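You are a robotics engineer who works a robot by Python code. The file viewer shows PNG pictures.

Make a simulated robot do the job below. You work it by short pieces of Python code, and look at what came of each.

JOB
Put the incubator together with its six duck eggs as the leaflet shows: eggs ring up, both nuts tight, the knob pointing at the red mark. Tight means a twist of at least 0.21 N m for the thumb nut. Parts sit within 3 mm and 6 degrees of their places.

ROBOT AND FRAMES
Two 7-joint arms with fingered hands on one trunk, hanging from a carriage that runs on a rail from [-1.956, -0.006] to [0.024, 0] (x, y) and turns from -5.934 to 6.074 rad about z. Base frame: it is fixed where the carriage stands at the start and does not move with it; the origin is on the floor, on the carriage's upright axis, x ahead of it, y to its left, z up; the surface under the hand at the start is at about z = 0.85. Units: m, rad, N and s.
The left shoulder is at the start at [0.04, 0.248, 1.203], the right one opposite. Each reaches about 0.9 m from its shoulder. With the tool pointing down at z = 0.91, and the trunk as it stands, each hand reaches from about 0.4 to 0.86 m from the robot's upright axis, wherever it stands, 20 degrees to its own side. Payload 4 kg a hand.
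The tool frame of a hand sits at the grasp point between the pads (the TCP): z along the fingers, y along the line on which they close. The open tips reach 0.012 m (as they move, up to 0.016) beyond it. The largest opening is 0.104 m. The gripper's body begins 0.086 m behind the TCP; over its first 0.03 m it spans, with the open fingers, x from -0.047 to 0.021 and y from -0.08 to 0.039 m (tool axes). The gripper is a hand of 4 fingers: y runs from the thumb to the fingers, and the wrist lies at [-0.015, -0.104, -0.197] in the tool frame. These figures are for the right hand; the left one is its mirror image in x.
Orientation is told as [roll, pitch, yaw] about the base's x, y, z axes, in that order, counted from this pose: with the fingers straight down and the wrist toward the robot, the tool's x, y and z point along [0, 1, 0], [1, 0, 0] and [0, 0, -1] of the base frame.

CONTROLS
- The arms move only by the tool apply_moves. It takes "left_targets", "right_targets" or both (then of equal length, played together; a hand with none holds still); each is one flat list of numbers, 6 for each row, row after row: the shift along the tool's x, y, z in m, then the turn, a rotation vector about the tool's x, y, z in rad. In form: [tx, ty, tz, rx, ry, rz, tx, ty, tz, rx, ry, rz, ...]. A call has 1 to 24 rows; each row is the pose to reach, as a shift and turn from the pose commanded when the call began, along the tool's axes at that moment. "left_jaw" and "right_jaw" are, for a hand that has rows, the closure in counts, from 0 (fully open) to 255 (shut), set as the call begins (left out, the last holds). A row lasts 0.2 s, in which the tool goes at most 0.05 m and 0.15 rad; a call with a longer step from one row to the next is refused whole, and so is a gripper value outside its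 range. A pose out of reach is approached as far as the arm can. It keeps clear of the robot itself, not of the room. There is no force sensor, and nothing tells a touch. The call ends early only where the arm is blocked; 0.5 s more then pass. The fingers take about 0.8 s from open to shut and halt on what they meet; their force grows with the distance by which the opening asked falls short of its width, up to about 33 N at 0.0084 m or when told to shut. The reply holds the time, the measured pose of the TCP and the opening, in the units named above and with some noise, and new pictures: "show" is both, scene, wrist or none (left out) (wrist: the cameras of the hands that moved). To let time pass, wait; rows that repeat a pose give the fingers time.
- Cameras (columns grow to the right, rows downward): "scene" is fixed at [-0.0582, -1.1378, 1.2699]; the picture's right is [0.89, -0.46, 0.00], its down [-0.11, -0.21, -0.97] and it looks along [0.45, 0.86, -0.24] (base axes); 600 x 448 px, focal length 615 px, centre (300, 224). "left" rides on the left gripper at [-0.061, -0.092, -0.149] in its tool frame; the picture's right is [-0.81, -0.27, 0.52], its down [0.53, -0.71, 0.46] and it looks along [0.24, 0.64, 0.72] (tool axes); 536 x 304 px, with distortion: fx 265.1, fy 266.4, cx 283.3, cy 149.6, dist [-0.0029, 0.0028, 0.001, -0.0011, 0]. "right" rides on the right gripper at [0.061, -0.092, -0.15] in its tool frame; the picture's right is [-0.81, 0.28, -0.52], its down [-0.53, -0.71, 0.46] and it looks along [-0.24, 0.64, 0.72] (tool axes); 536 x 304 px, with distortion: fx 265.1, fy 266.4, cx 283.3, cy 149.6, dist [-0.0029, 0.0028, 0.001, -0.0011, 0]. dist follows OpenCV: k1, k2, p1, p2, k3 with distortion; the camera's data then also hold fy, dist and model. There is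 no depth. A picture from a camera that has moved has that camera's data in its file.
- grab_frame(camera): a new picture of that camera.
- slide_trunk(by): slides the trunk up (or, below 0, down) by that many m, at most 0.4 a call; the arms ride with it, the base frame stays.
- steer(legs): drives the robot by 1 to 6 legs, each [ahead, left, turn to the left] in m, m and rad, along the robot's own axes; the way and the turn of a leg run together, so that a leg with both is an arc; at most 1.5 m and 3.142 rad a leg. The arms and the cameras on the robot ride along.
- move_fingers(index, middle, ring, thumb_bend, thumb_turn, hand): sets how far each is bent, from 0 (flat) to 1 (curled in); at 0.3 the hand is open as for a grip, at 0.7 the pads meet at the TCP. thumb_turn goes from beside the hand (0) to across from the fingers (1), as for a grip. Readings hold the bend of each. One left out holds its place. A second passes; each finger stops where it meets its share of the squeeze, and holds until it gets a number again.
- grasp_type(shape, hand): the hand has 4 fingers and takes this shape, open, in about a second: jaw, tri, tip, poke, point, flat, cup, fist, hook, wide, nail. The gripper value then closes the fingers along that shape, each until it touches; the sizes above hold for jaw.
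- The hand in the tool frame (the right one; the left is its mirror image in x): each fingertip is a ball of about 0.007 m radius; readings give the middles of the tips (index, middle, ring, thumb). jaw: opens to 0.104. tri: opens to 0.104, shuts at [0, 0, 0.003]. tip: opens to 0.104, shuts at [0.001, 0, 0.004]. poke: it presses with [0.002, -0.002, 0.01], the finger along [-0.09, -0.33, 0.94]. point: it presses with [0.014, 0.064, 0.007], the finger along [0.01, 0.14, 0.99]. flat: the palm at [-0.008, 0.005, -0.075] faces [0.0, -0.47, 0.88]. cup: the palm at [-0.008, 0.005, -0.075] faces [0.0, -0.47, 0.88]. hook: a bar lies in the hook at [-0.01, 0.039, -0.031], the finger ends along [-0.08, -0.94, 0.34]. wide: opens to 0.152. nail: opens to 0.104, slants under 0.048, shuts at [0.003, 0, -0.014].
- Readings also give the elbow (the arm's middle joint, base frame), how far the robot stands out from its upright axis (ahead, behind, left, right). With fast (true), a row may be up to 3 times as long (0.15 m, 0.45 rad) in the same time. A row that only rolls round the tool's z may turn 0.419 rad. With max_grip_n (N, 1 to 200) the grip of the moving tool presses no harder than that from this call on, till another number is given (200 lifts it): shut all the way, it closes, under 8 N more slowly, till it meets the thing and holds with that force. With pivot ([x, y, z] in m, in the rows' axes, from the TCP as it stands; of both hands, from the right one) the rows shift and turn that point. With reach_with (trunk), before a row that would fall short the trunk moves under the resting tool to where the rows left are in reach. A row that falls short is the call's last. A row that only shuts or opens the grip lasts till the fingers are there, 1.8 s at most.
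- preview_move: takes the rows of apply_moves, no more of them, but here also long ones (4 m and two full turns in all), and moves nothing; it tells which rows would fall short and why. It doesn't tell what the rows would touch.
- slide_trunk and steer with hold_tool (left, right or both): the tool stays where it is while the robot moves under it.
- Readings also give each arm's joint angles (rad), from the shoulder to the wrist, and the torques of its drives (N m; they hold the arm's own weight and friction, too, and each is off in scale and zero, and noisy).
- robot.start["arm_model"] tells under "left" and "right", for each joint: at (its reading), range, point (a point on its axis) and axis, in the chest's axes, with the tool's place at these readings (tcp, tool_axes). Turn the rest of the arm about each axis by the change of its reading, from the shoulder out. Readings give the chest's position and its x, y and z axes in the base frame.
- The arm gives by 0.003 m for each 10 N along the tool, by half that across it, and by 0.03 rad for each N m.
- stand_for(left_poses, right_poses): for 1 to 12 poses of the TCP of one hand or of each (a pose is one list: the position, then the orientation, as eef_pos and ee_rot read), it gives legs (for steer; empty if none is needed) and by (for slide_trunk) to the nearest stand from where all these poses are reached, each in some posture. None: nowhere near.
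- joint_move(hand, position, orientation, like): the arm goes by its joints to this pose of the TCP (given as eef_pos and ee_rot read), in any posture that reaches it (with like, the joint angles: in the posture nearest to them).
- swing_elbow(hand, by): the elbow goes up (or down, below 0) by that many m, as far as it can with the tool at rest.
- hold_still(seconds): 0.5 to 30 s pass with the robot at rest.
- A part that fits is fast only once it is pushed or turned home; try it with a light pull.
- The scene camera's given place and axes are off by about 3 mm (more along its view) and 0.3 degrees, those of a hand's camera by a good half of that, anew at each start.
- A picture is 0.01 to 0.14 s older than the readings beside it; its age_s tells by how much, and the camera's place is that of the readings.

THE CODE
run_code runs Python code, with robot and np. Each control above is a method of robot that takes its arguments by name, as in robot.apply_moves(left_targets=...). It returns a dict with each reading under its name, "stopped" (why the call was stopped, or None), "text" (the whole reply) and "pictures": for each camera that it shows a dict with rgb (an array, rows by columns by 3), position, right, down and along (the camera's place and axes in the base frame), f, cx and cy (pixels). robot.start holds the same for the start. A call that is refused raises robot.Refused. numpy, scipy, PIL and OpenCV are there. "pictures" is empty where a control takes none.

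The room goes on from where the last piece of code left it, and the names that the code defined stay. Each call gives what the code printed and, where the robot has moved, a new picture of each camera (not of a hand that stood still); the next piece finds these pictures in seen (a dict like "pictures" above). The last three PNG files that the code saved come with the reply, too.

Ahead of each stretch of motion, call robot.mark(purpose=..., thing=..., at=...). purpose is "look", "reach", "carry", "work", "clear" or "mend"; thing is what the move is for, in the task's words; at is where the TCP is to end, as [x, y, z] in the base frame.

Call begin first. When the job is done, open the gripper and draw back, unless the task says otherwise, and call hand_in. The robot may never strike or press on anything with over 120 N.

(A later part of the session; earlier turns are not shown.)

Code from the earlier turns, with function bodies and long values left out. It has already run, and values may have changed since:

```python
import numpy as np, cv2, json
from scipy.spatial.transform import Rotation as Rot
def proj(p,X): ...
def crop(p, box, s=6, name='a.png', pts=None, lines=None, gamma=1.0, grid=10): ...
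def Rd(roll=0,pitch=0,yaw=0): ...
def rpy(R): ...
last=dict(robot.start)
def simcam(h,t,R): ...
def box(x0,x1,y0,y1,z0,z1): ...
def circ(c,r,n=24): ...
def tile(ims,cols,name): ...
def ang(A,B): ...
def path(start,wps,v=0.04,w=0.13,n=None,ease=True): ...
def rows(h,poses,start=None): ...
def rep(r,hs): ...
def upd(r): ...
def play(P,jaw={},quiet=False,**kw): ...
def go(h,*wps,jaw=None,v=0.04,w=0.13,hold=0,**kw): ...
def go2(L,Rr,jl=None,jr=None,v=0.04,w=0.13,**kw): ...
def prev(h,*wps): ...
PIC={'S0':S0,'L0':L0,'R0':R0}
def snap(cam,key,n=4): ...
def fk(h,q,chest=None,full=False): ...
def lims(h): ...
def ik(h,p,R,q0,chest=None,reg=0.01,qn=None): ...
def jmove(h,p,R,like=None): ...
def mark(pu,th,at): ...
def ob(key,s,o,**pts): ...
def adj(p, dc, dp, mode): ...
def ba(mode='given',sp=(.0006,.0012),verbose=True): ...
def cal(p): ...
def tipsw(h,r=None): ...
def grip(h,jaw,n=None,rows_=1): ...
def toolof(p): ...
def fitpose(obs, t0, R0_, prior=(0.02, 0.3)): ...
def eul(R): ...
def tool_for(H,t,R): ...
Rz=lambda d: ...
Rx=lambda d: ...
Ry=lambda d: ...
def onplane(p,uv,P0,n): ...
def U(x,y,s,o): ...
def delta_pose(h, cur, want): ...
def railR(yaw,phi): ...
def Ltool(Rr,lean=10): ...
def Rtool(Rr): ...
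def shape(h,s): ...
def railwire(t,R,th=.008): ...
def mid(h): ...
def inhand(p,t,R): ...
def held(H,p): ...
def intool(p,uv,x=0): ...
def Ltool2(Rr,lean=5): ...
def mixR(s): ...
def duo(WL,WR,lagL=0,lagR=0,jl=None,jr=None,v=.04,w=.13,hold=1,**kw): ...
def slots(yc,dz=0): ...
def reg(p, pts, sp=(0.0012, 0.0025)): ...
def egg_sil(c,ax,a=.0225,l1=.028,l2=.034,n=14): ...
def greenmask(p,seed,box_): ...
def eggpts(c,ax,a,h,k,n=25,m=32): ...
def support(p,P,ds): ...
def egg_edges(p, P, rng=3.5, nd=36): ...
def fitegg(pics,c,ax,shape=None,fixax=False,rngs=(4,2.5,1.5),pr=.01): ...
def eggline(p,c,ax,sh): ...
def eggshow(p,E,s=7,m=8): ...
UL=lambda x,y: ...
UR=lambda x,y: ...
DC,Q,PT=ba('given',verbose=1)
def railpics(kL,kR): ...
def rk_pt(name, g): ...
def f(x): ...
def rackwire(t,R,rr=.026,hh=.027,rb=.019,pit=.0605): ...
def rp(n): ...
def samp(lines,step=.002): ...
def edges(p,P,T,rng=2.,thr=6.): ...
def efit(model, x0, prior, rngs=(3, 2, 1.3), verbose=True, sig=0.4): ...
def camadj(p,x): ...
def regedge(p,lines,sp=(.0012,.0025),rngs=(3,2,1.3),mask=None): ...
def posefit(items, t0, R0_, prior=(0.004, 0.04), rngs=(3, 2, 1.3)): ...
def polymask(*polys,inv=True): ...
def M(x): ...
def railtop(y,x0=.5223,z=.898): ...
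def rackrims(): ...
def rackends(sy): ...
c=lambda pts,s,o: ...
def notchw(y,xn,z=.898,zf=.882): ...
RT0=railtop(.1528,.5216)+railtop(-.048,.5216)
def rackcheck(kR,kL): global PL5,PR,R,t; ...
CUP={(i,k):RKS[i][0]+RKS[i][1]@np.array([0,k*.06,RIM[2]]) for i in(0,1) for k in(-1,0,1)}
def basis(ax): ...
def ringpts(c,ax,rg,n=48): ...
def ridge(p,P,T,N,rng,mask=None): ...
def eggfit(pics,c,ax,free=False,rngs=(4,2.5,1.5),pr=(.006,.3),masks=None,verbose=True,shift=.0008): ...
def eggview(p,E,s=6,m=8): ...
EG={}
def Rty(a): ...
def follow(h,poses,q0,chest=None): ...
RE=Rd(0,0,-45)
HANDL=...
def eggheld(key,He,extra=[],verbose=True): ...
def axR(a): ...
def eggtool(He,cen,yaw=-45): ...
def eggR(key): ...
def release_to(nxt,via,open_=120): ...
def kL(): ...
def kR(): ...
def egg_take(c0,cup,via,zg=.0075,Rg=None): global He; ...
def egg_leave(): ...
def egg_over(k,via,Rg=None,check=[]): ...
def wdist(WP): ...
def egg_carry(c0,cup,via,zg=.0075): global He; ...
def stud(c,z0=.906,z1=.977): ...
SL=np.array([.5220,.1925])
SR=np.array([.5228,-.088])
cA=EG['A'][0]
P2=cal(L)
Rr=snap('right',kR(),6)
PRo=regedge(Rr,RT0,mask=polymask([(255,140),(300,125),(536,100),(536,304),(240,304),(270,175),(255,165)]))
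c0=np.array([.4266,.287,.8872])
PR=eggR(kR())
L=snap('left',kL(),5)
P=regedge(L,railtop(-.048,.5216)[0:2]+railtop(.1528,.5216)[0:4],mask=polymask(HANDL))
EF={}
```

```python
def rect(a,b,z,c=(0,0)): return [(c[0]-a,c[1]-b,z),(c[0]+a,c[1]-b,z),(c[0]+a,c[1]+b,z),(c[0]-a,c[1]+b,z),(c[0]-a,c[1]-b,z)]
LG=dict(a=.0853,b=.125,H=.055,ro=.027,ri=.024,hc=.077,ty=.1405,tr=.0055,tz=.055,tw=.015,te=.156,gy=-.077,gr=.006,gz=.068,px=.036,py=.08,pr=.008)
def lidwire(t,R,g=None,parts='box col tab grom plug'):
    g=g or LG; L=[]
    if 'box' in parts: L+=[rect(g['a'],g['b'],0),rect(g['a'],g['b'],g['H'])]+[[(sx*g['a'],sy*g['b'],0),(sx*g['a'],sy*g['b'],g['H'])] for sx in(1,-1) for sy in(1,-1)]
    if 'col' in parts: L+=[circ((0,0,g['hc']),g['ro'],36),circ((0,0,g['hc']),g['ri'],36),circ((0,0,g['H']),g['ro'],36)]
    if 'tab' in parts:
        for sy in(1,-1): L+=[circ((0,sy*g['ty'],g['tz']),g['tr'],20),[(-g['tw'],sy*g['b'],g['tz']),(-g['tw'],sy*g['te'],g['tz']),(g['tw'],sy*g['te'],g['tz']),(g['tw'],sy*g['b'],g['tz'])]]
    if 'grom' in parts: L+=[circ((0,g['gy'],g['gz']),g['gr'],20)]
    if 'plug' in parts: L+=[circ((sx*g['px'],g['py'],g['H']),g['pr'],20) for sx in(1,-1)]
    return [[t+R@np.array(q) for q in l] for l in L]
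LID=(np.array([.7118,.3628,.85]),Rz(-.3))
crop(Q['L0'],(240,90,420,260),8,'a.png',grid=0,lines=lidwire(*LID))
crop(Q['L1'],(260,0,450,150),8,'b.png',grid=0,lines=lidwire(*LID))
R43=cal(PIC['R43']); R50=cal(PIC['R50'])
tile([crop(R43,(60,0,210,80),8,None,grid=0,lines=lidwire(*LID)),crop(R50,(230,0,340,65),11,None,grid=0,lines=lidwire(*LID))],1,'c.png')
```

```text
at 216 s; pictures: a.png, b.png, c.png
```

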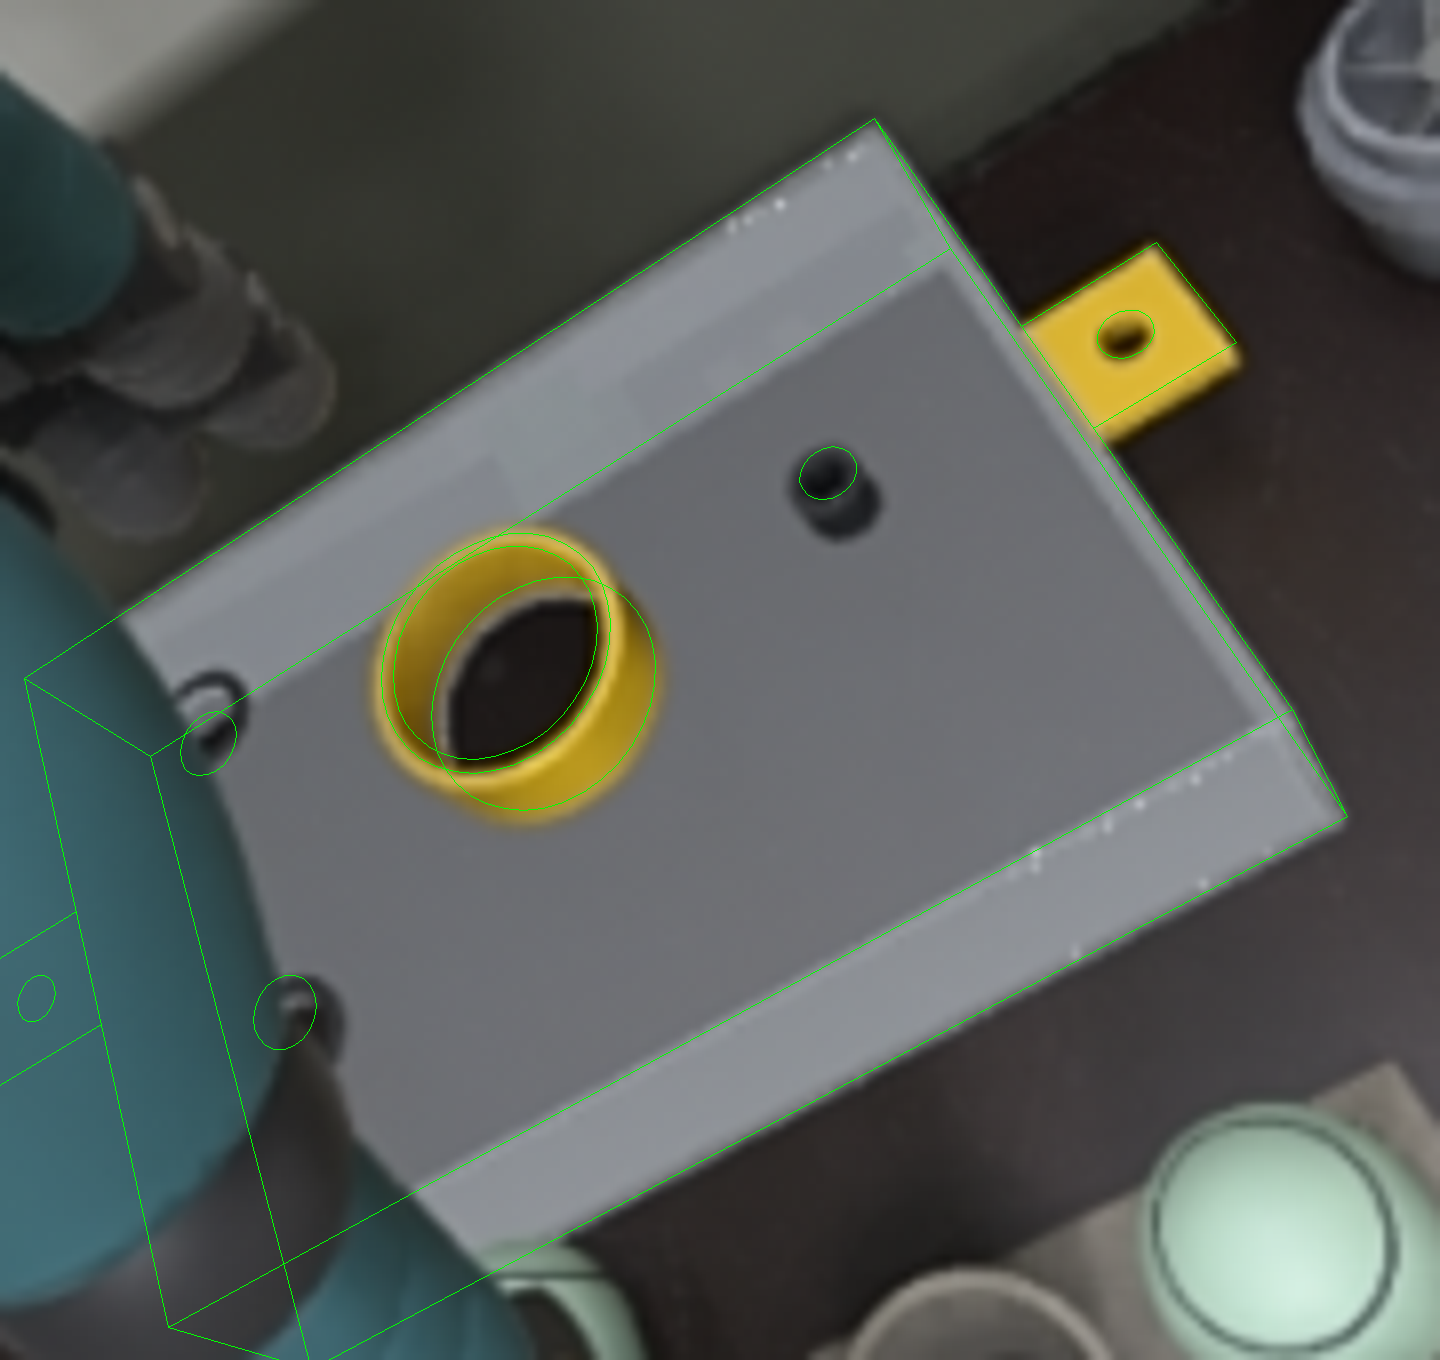

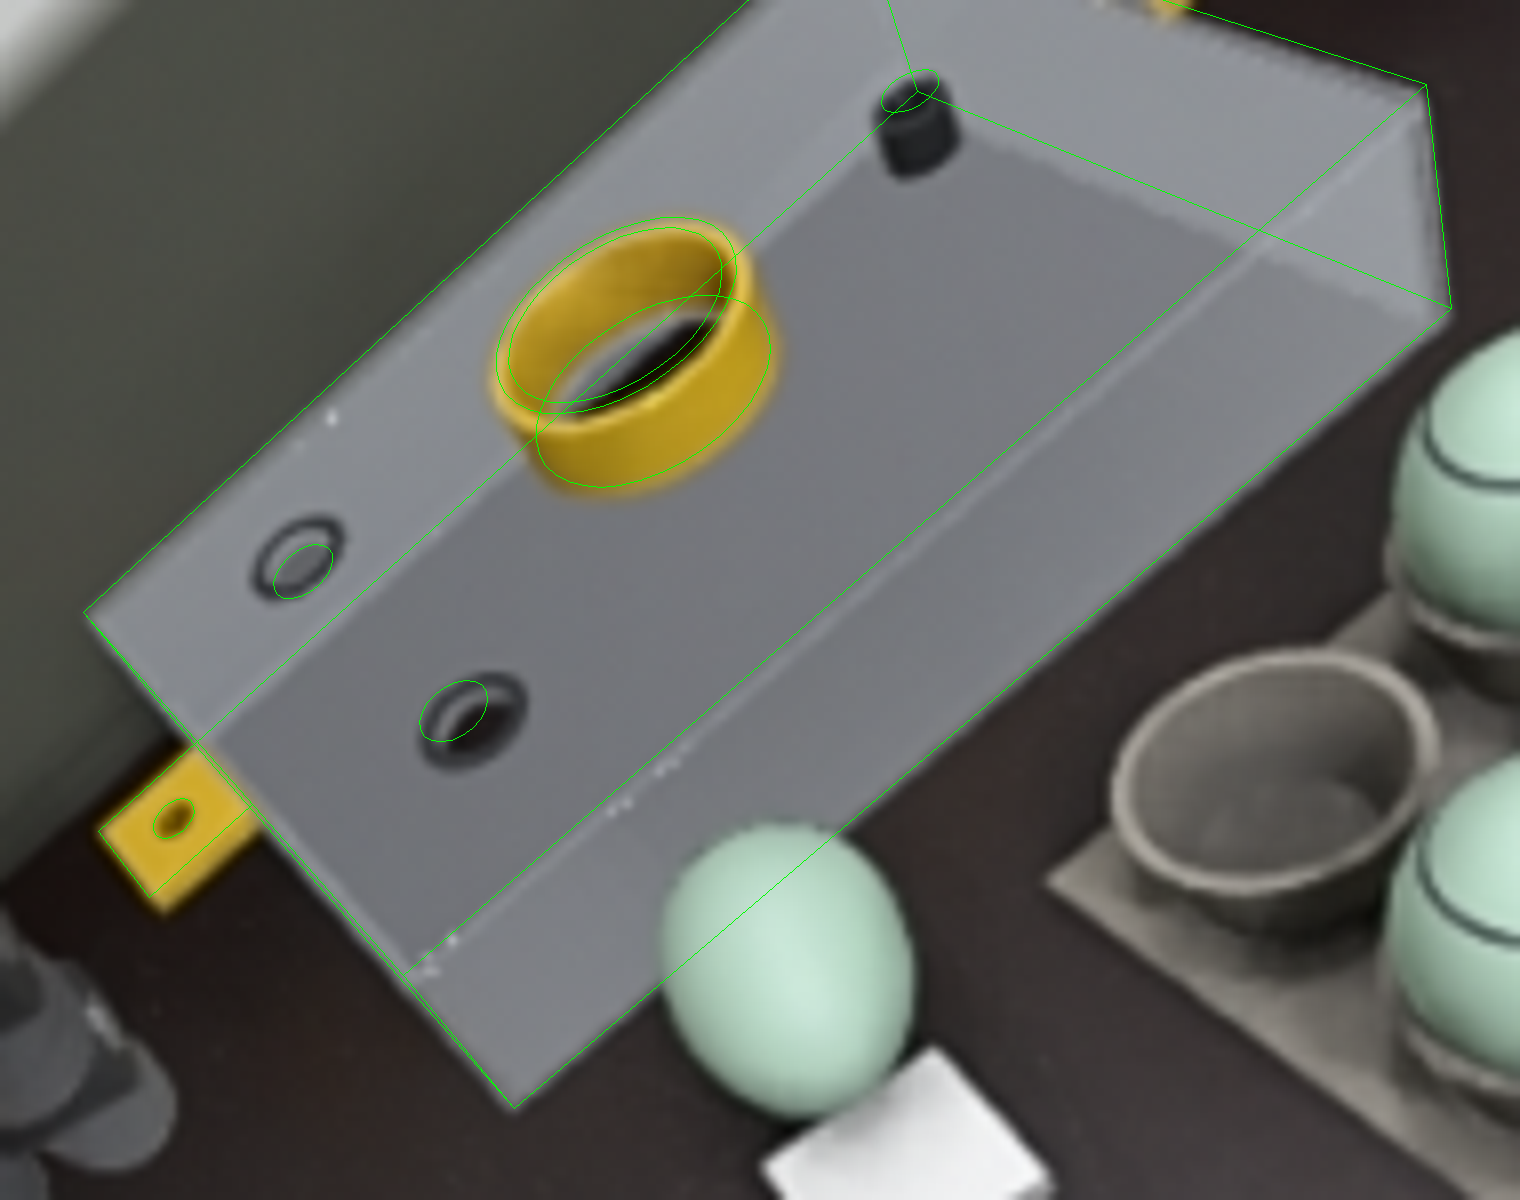

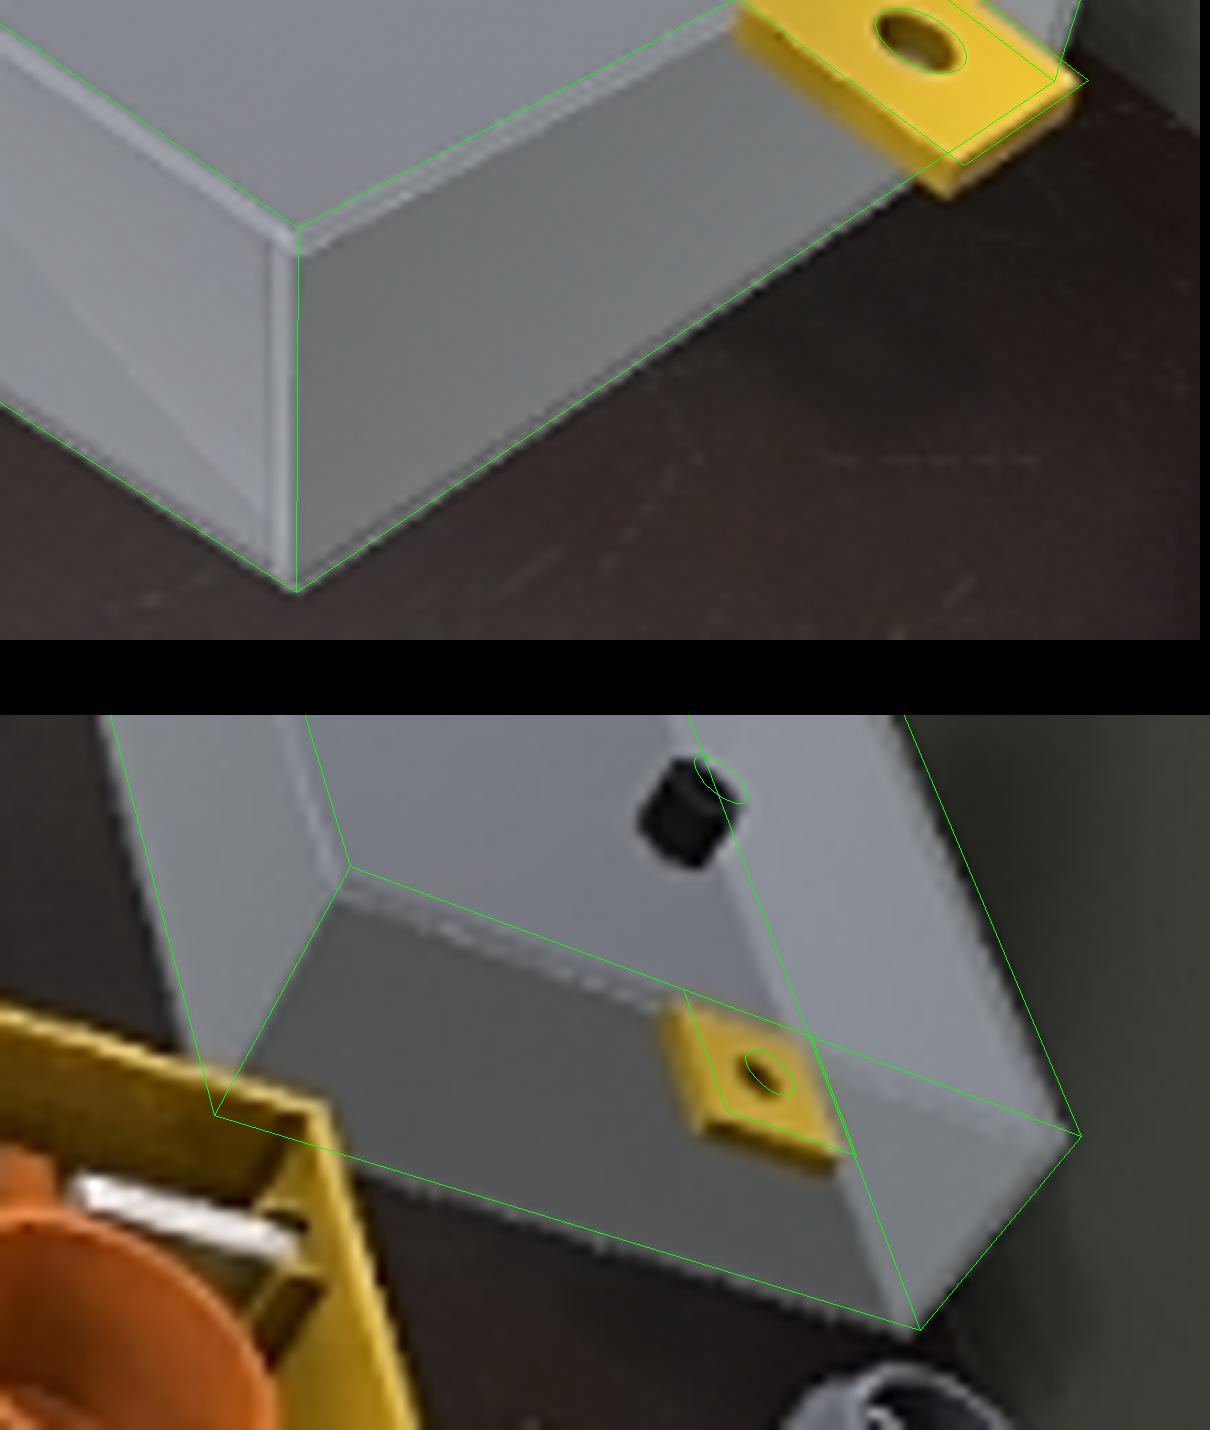

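```python
RL=Rd(0,0,2)
r=go('left',((0.66,0.30,1.01),Rd(0,0,-8)),((0.7112,0.3628,0.985),RL),((0.7112,0.3628,0.955),RL),hold=2)
print(tipsw('left').round(4))
L=snap('left','LL1',6); P=cal(L)
LG.update(ro=.0288,ri=.0258,hc=.0762,px=.041,py=.078,pr=.0115,tr=.005,gr=.007)
crop(P,(0,0,536,304),3.5,'a.png',grid=0,lines=lidwire(*LID))
```

```text
left t=218.8 pos [0.7095 0.3639 0.9554] rpy [-0.1  0.   2. ] err mm [-1.7  1.1  0.4] deg [-0.1 -0.   0. ] w 0.0653 q [0.94, 0.67, -0.61, 1.26, 0.74, -1.24, 0.29]
[[0.7499 0.3564 0.9514]
 [0.7491 0.3725 0.9509]
 [0.7022 0.3891 1.0115]
 [0.6688 0.3622 0.9527]]
at 219 s; pictures: scene, left, a.png
```

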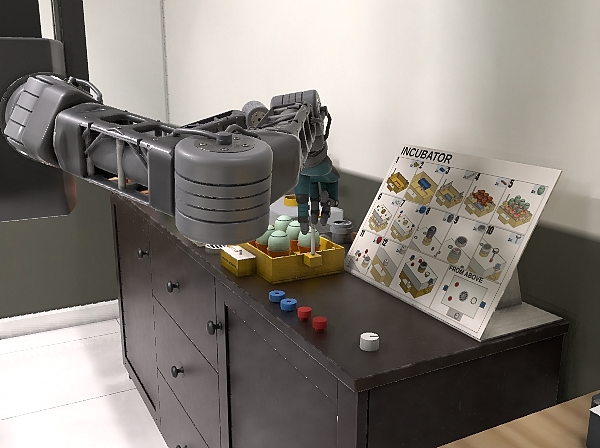

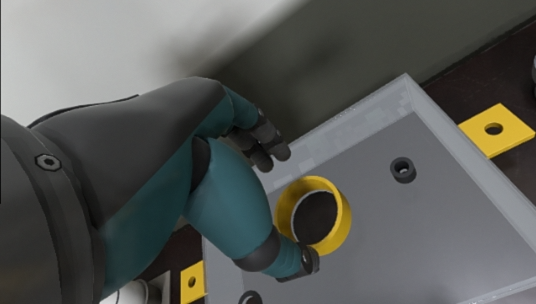

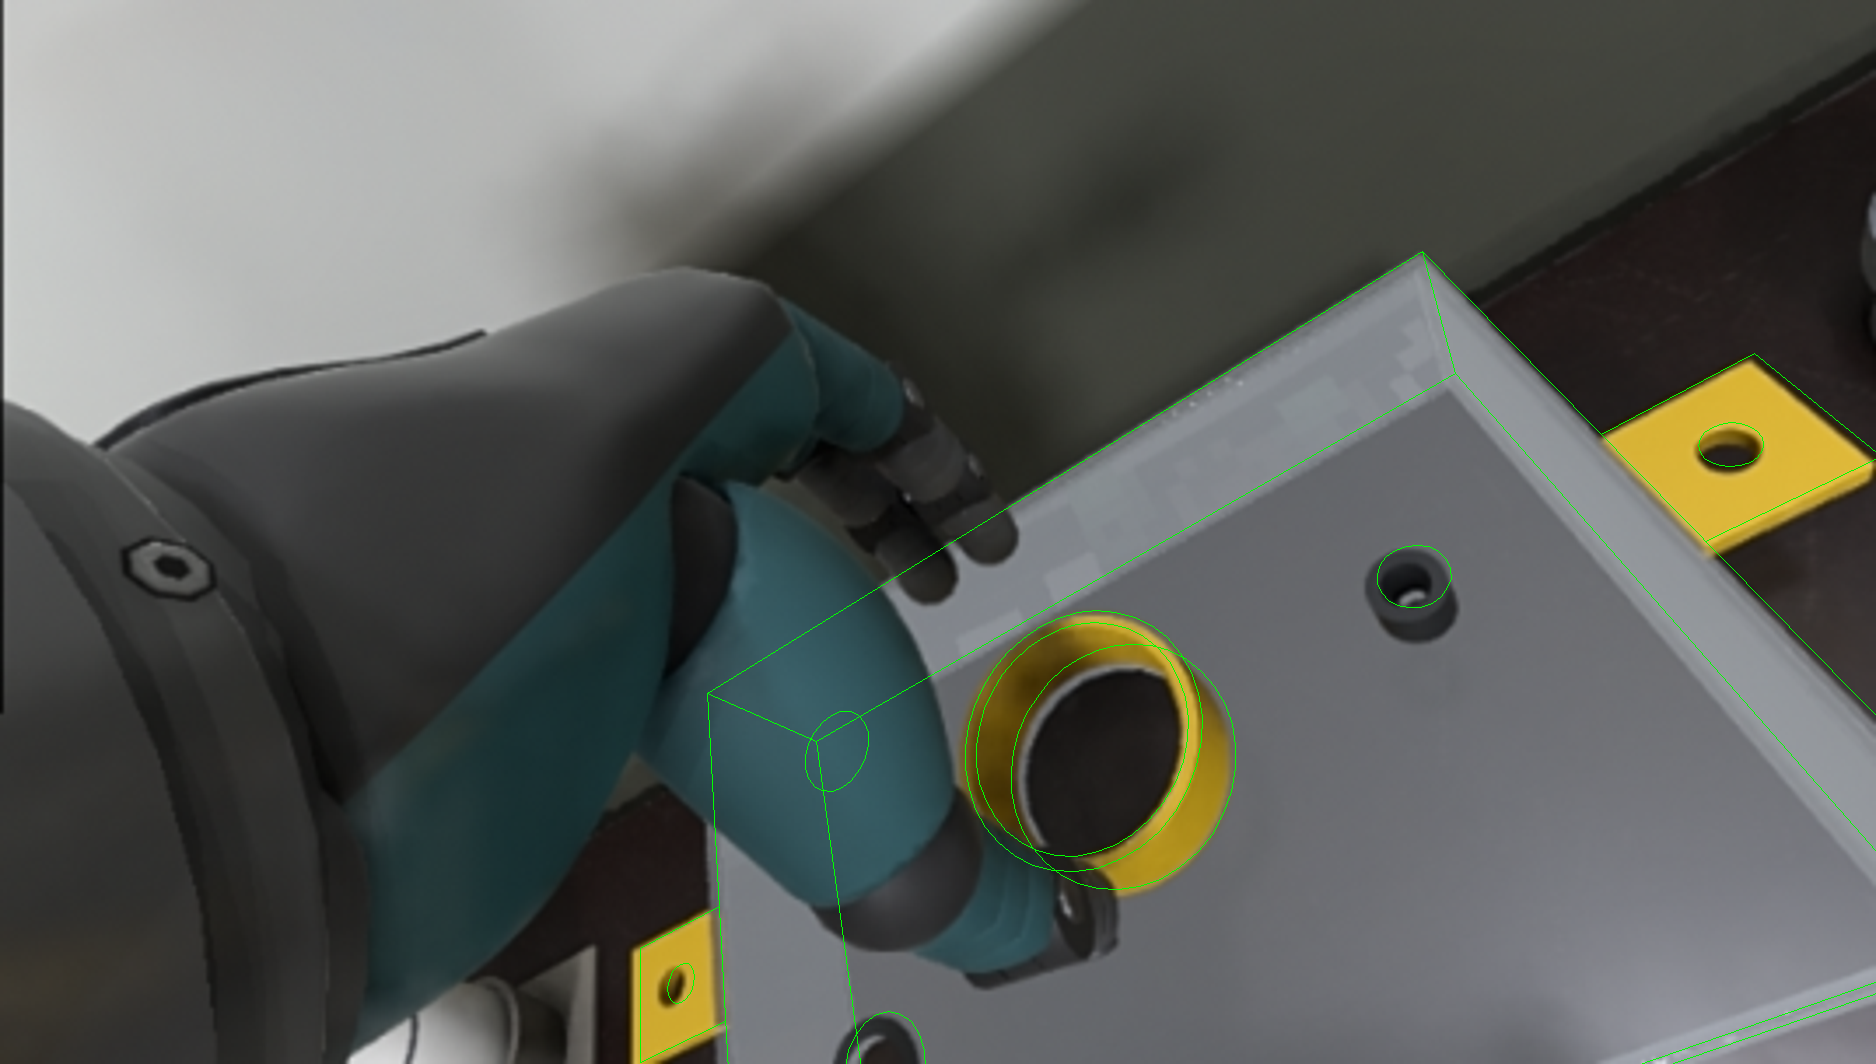

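```python
def PT_(lines,n=None):
    P=[];T=[]
    for l,k in lines:
        l=np.array(l,float)
        if len(l)>6: P.append(l[:-1]); T.append(np.roll(l[:-1],-1,0)-np.roll(l[:-1],1,0))
        else:
            for a,b in zip(l,l[1:]):
                s=((np.arange(k)+.5)/k*.9+.05)[:,None]; P.append(a+(b-a)*s); T.append(np.repeat((b-a)[None],k,0))
    P=np.concatenate(P); T=np.concatenate(T); return P,T/np.linalg.norm(T,axis=1)[:,None]
keys=list(LG.keys())
def lidlines(g,which):
    a,b,H=g['a'],g['b'],g['H']; L=[]
    if 'F' in which: L.append(([(a,-b,H),(a,b,H)],50))        # far top edge
    if 'R' in which: L.append(([(-a,-b,H),(-.02,-b,H)],12)); L.append(([(.02,-b,H),(a,-b,H)],12))
    if 'Lt' in which: L.append(([(-a,b,H),(-.02,b,H)],12)); L.append(([(.02,b,H),(a,b,H)],12))
    if 'N' in which: L.append(([(-a,-b,0),(-a,b,0)],50))
    if 'Rb' in which: L.append(([(-a,-b,0),(a,-b,0)],30))
    if 'col' in which: L+=[(circ((0,0,g['hc']),g['ro'],48),0),(circ((0,0,g['hc']),g['ri'],48),0)]
    for sy,nm in((1,'tl'),(-1,'tr')):
        if nm in which: L+=[(circ((0,sy*g['ty'],g['tz']),g['tr'],20),0),([(-g['tw'],sy*g['te'],g['tz']),(g['tw'],sy*g['te'],g['tz']),(g['tw'],sy*g['b'],g['tz'])],8)]
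    if 'g' in which: L+=[(circ((0,g['gy'],g['gz']),g['gr'],20),0)]
    if 'p' in which: L+=[(circ((sx*g['px'],g['py'],g['H']),g['pr'],24),0) for sx in(1,-1)]
    return L
LL1=cal(PIC['LL1']); HL0=[(0,120),(200,75),(230,80),(262,105),(284,135),(268,160),(275,215),(312,245),(335,304),(230,304),(185,215),(110,304),(0,304)]
views=[(LL1,['F','R','Lt','col','tl','tr','g','p'],polymask(HANDL)),(Q['L0'],['F','R','N','col','tr','g'],polymask(HL0)),(Q['L1'],['F','Lt','N','col','tl','g','p'],polymask([(340,100),(376,100),(376,142),(340,142)])),(R43,['N','Rb','tr'],None)]
LG.update(gr=.0078,gz=.0665)
g0_=np.array([LG[k] for k in keys]); vis=[]
for p,w_,m in views:
    P,T=PT_(lidlines(LG,w_)); vis.append(np.ones(len(P),bool) if m is None else m(proj(p,LID[0]+P@LID[1].T)))
def M(x):
    g=dict(zip(keys,g0_+x[3:3+len(keys)])); g['tz']=g['H']; R=Rz(np.degrees(x[2]))@LID[1]; o=[]
    for i,(p,w_,m) in enumerate(views):
        P,T=PT_(lidlines(g,w_)); P,T=P[vis[i]],T[vis[i]]
        o.append((p,LID[0]+np.r_[x[:2],0]+x[3+len(keys)+3*i:6+len(keys)+3*i]+P@R.T,T@R.T))
    return o
x=efit(M,np.zeros(3+len(keys)+12),[.003,.003,.01]+[.0015]*len(keys)+[.0008]*12,(2.5,1.8,1.2))
LG=dict(zip(keys,g0_+x[3:3+len(keys)])); LG['tz']=LG['H']; print({k:round(v,4) for k,v in LG.items()}); print(x[:3],x[-12:].round(4))
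LID=(LID[0]+np.r_[x[:2],0],Rz(np.degrees(x[2]))@LID[1]); print(LID[0],eul(LID[1]))
t1=LID[0]+x[-12:-9]; print('here',t1,'tool',toolof(LL1)[0])
crop(LL1,(160,60,536,304),5,'a.png',grid=0,lines=lidwire(t1,LID[1]))
```

```text
n [(219, 253, 0.13), (248, 251, 0.08), (303, 310, 0.11), (71, 116, 0.1)]
sd [0.0005 0.0004 0.0008 0.0002 0.0002 0.0003 0.0001 0.0001 0.0003 0.0003 0.0001 0.0015 0.0002 0.0003 0.0002 0.0001 0.0004 0.0003 0.0003 0.0002 0.0005 0.0004
 0.0004 0.0005 0.0004 0.0006 0.0005 0.0005 0.0005 0.0005 0.0005 0.0005]
{'a': np.float64(0.0852), 'b': np.float64(0.1256), 'H': np.float64(0.0556), 'ro': np.float64(0.0292), 'ri': np.float64(0.0258), 'hc': np.float64(0.0755), 'ty': np.float64(0.1405), 'tr': np.float64(0.0048), 'tz': np.float64(0.0556), 'tw': np.float64(0.015), 'te': np.float64(0.1555), 'gy': np.float64(-0.0764), 'gr': np.float64(0.0079), 'gz': np.float64(0.0671), 'px': np.float64(0.0419), 'py': np.float64(0.078), 'pr': np.float64(0.0125)}
[-0.0006  0.0008 -0.0043] [-0.0003  0.001   0.001  -0.0002 -0.0001  0.0004 -0.0002 -0.0001 -0.001   0.0006 -0.0007 -0.0005]
[0.7112 0.3636 0.85  ] [ 0.   0.  -0.5]
here [0.7109 0.3646 0.851 ] tool [0.7094 0.3647 0.955 ]
at 219 s; pictures: a.png
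```

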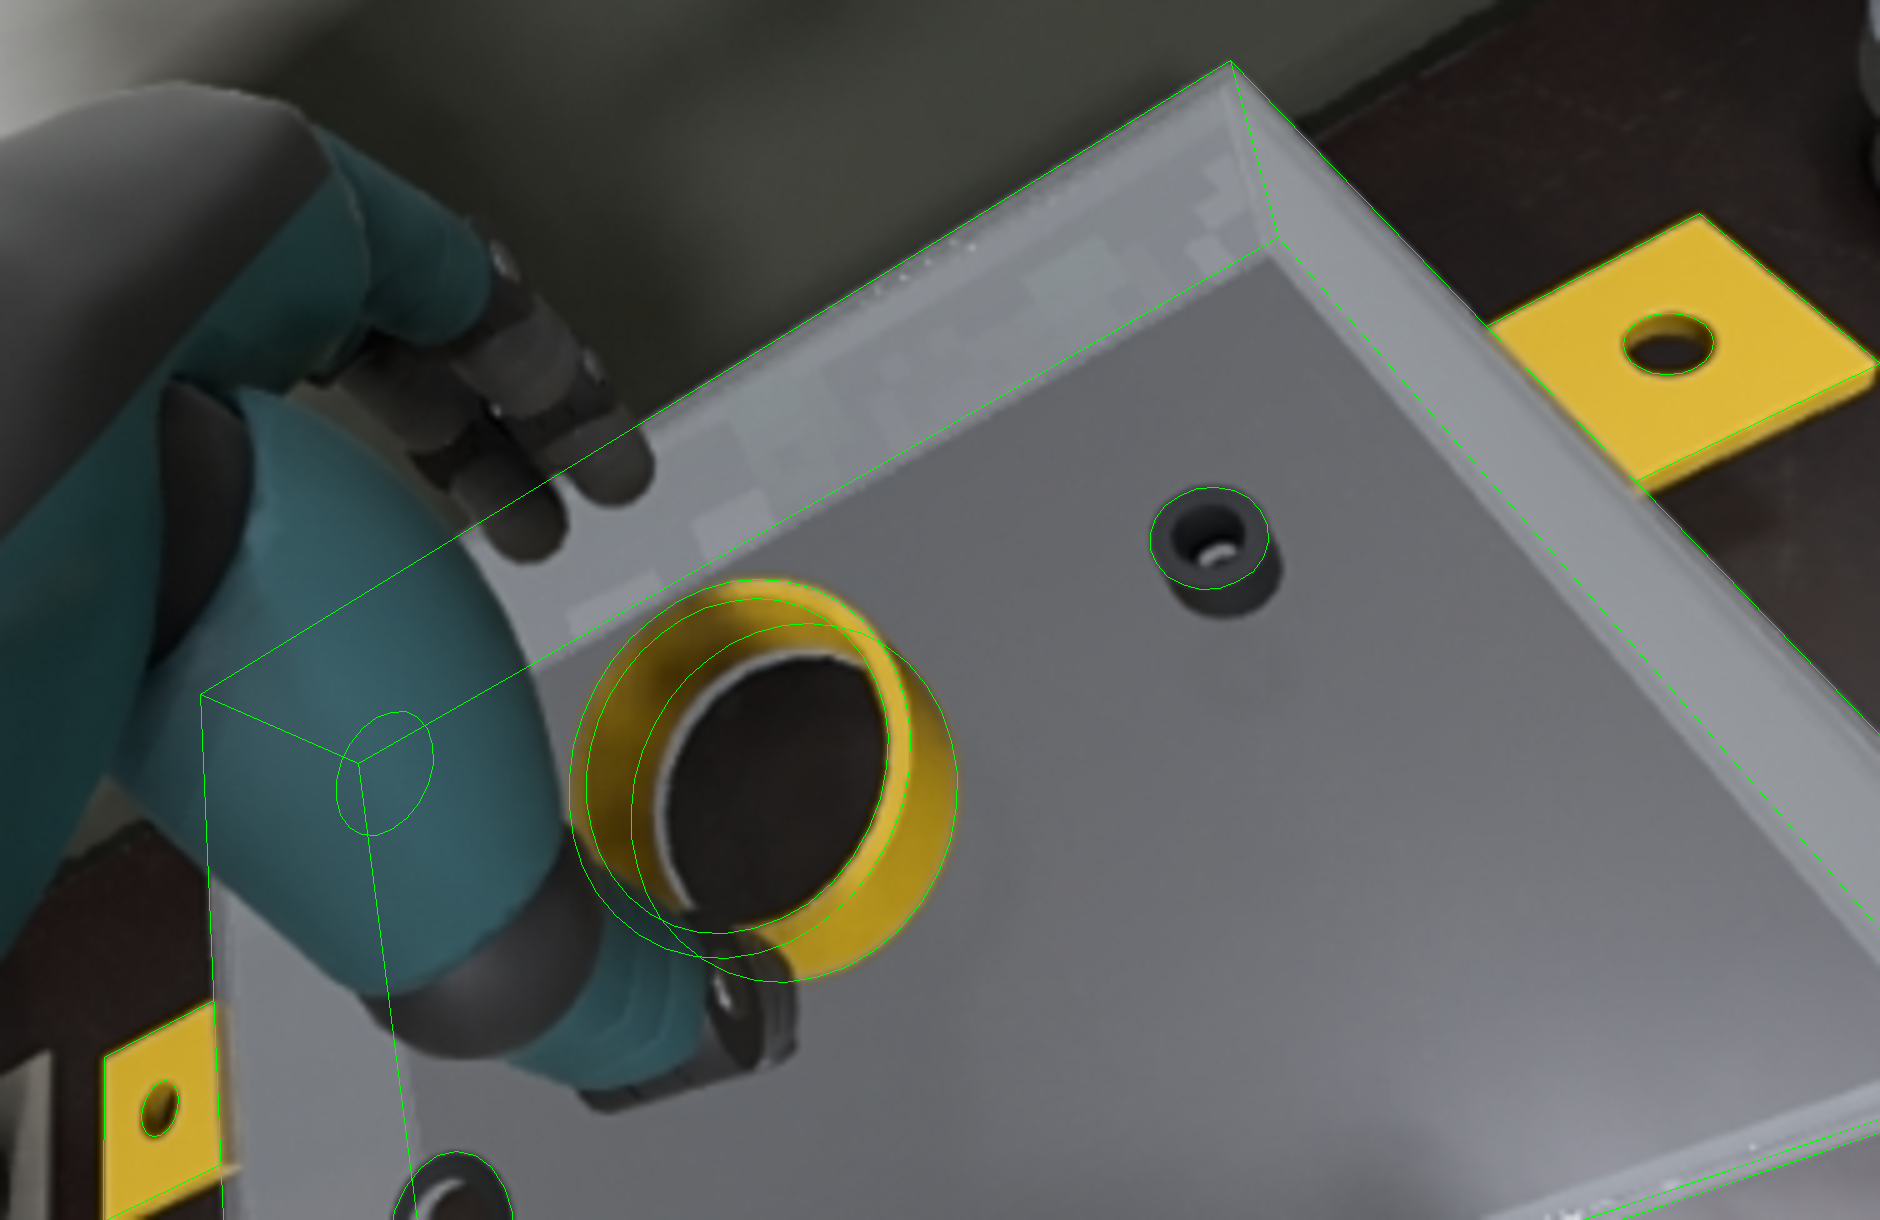

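```python
r=go('left',((0.7118,0.3628,0.935),RL),((0.7118,0.3628,0.9185),RL),v=.016,hold=1)
print(tipsw('left').round(4))
grip('left',255,20)
def lidfit(items,t0,R0_,prior=(.003,.02),rngs=(3,2,1.2)):
    S=[]
    for p,w_,m in items:
        P,T=PT_(lidlines(LG,w_)); k=np.ones(len(P),bool) if m is None else m(proj(p,t0+P@R0_.T)); S.append((p,P[k],T[k]))
    def M(x):
        R=Rot.from_rotvec(x[3:]).as_matrix()@R0_; return [(p,t0+x[:3]+P@R.T,T@R.T) for p,P,T in S]
    x=efit(M,np.zeros(6),np.r_[np.ones(3)*prior[0],np.ones(3)*prior[1]],rngs); return t0+x[:3],Rot.from_rotvec(x[3:]).as_matrix()@R0_
WH=['F','R','Lt','col','tl','tr','g','p']
L=snap('left',kL(),3); t,R=lidfit([(cal(L),WH,polymask(HANDL))],*LID); print(t,eul(R)); HL=inhand(L,t,R); print(HL[0])
assert .048<last['left_width']<.06
mark('carry','lid',[0.5224,0.0522,0.975])
r=go('left',((0.7118,0.3628,0.925),RL),((0.711,0.3628,0.95),RL),v=.012,hold=2); print(r['left_fingertips'],r['left_joint torques'])
L=snap('left',kL(),4); t,R=lidfit([(cal(L),WH,polymask(HANDL))],*held(HL,L)); print(t,eul(R)); HL=inhand(L,t,R); print(HL[0])
crop(cal(L),(130,40,536,304),4.5,'a.png',grid=0,lines=lidwire(t,R))
```

```text
left t=219.9 pos [0.7124 0.365  0.9182] rpy [-0.1 -0.1  2.1] err mm [ 0.6  2.2 -0.3] deg [-0.1 -0.1  0.1] w 0.0651 q [0.89, 0.66, -0.62, 1.23, 0.73, -1.17, 0.29]
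[[0.7528 0.3576 0.9143]
 [0.752  0.3737 0.9137]
 [0.705  0.3903 0.9742]
 [0.6717 0.3632 0.9155]]
left t=220.8 pos [0.7127 0.365  0.9181] rpy [ 0.  -0.1  2. ] err mm [ 0.9  2.2 -0.4] deg [ 0.  -0.1  0. ] w 0.053 q [0.89, 0.66, -0.62, 1.23, 0.73, -1.17, 0.29]
tips [[-0.0092, 0.0309, 0.005], [0.0087, 0.0295, 0.0048], [0.0254, -0.0064, -0.0561], [0.0007, -0.0385, 0.0024]] [0.51, 0.52, 0.95, 0.47, 1.0]
n [(174, 212, 0.12)]
sd [0.0002 0.0001 0.0001 0.0011 0.0021 0.0009]
[0.7102 0.3625 0.8497] [ 0.1  0.1 -0.3]
[-0.0013 -0.0019  0.0689]
left t=222.3 pos [0.7106 0.3639 0.9496] rpy [0. 0. 2.] err mm [-0.4  1.1 -0.4] deg [0. 0. 0.] w 0.0455 q [0.93, 0.67, -0.6, 1.26, 0.74, -1.24, 0.29]
[[-0.0086, 0.0303, 0.0037], [0.0082, 0.0282, 0.0041], [0.0243, -0.0053, -0.0649], [-0.0003, -0.0353, 0.0036]] [21.02, 5.35, 7.36, 8.13, -0.05, 1.09, -0.2]
n [(173, 214, 0.11)]
sd [0.0002 0.0001 0.0001 0.0011 0.0022 0.0009]
[0.7086 0.3615 0.8801] [ 1.2 -0.   0.6]
[-0.0004 -0.0011  0.0694]
at 222 s; pictures: scene, left, a.png
```

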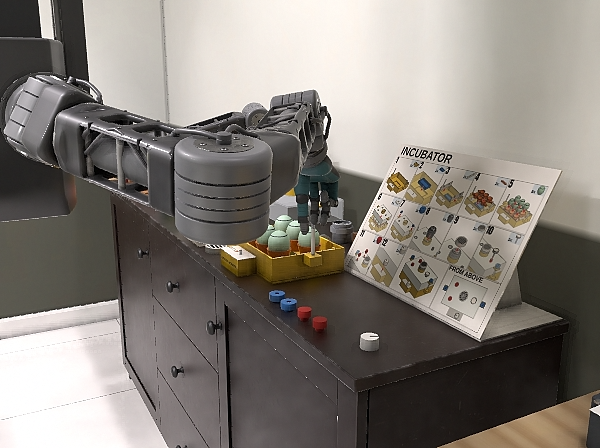

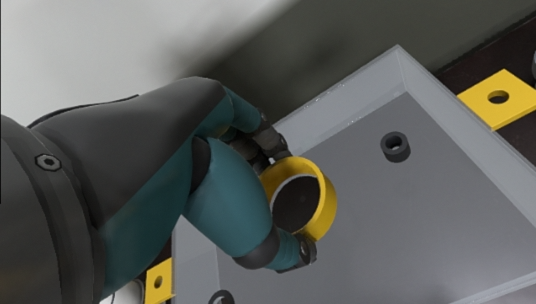

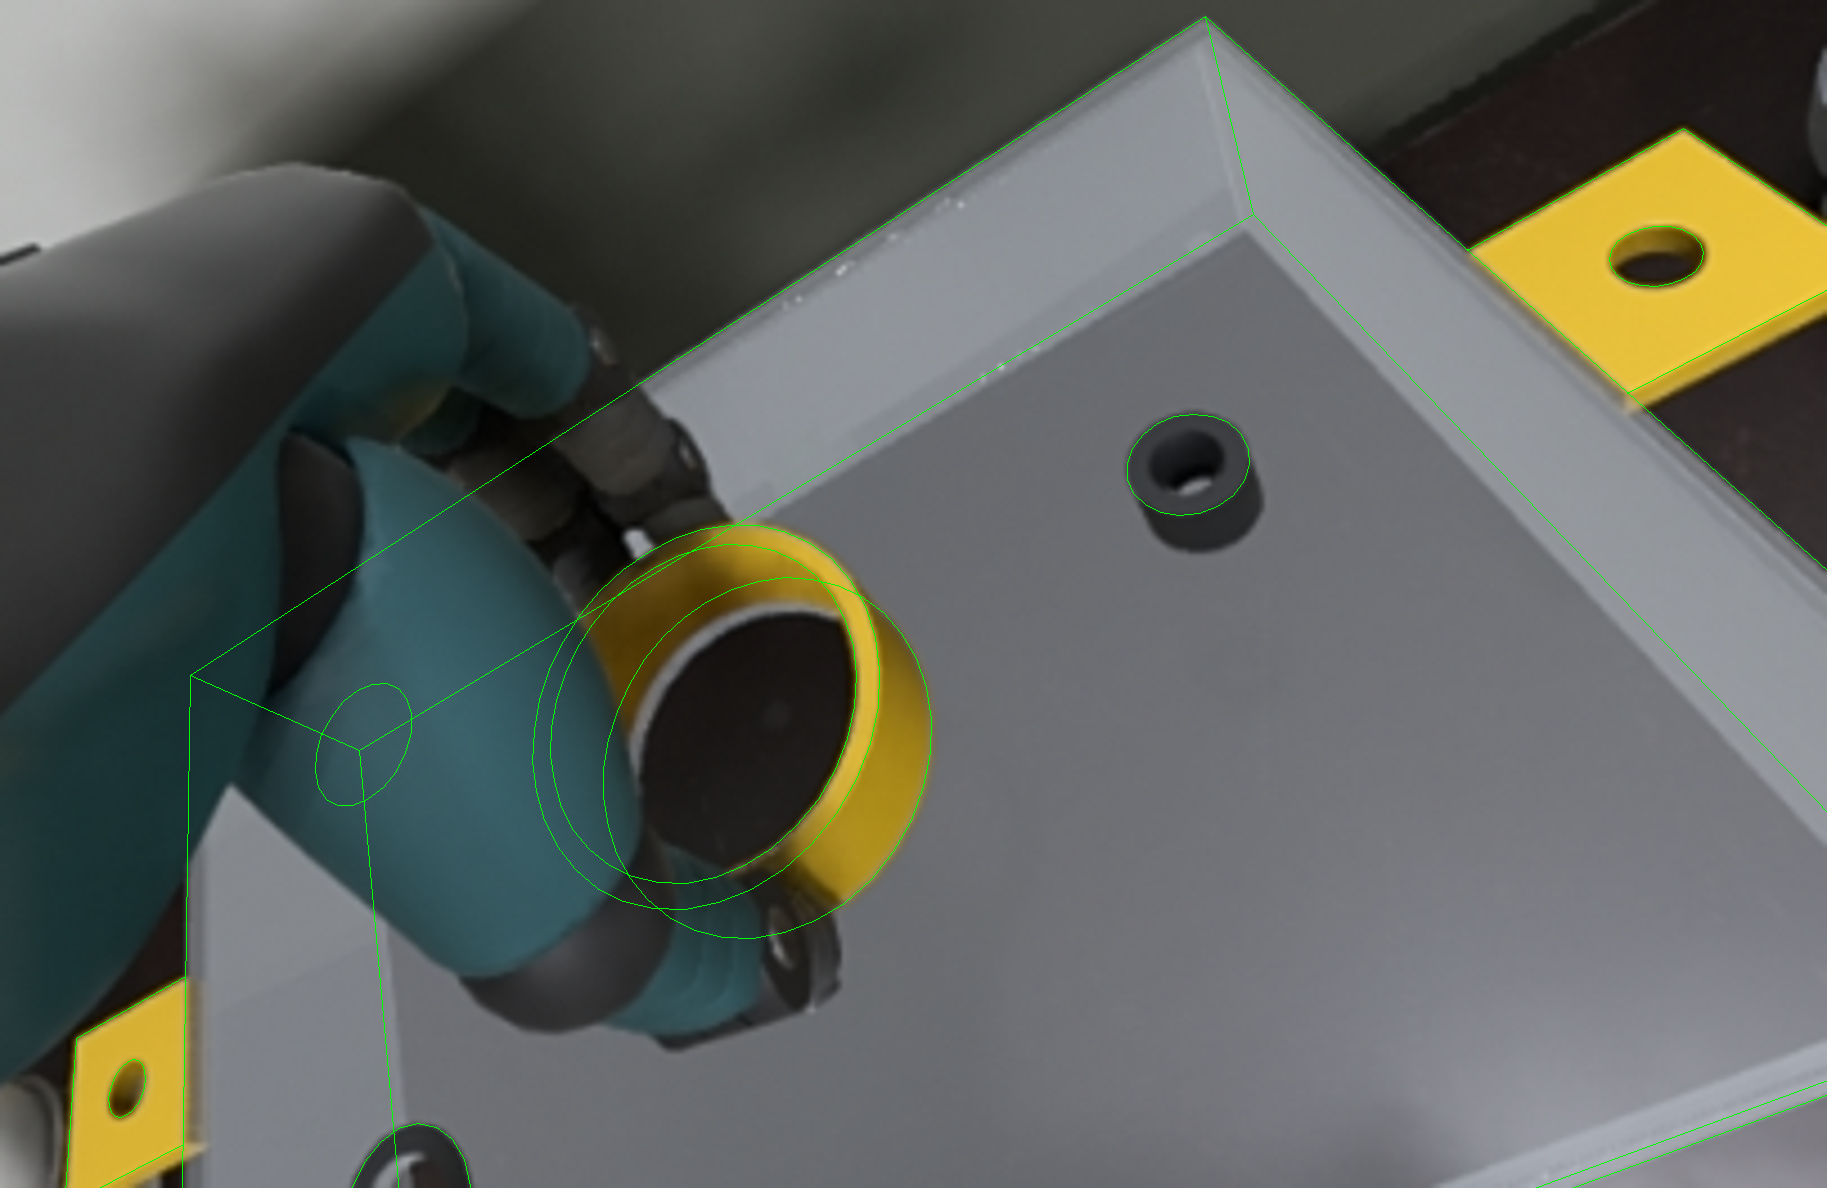

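```python
BC=np.r_[(SL+SR)/2,0]; BY=np.degrees(np.arctan2(SR[0]-SL[0],SL[1]-SR[1])); print(BC,BY)
tp,RT=tool_for(HL,BC+(0,0,.937),Rz(BY)); print(tp,np.degrees(rpy(RT)))
r=go('left',((0.705,0.355,1.03),RT),((0.67,0.30,1.064),RT),((0.545,0.085,1.066),RT),(tp+(0,0,.045),RT),(tp,RT),v=.03,hold=2); print(r['left_fingertips'])
L=snap('left',kL(),4); PLc=cal(L); t,R=lidfit([(PLc,WH,polymask(HANDL))],*held(HL,L)); print(t,eul(R))
PR=eggR(kR())
W=lidwire(t,R)+stud(SL)+stud(SR)
crop(PLc,(130,40,536,304),4.5,'a.png',grid=0,lines=W)
crop(PR,(100,0,340,160),7,'b.png',grid=0,gamma=.8,lines=W)
```

```text
[0.5224 0.0523 0.    ] 0.16340997978547311
[0.5237 0.0543 1.0064] [-1.3272  0.1797  1.5909]
left t=226.4 pos [0.522  0.0526 1.0077] rpy [-1.4  0.1  1.5] err mm [-1.7 -1.7  1.3] deg [-0.1 -0.1 -0.1] w 0.0453 q [0.93, 0.41, -0.89, 2.0, 0.49, -1.83, 1.04]
[[-0.0086, 0.0303, 0.0037], [0.0082, 0.0282, 0.0041], [0.0247, -0.0037, -0.067], [-0.0003, -0.0353, 0.0036]]
n [(166, 215, 0.16)]
sd [0.0002 0.0001 0.0001 0.0012 0.0025 0.001 ]
[0.5215 0.0517 0.938 ] [ 0.5 -0.1  0.8]
at 226 s; pictures: scene, left, a.png, b.png
```

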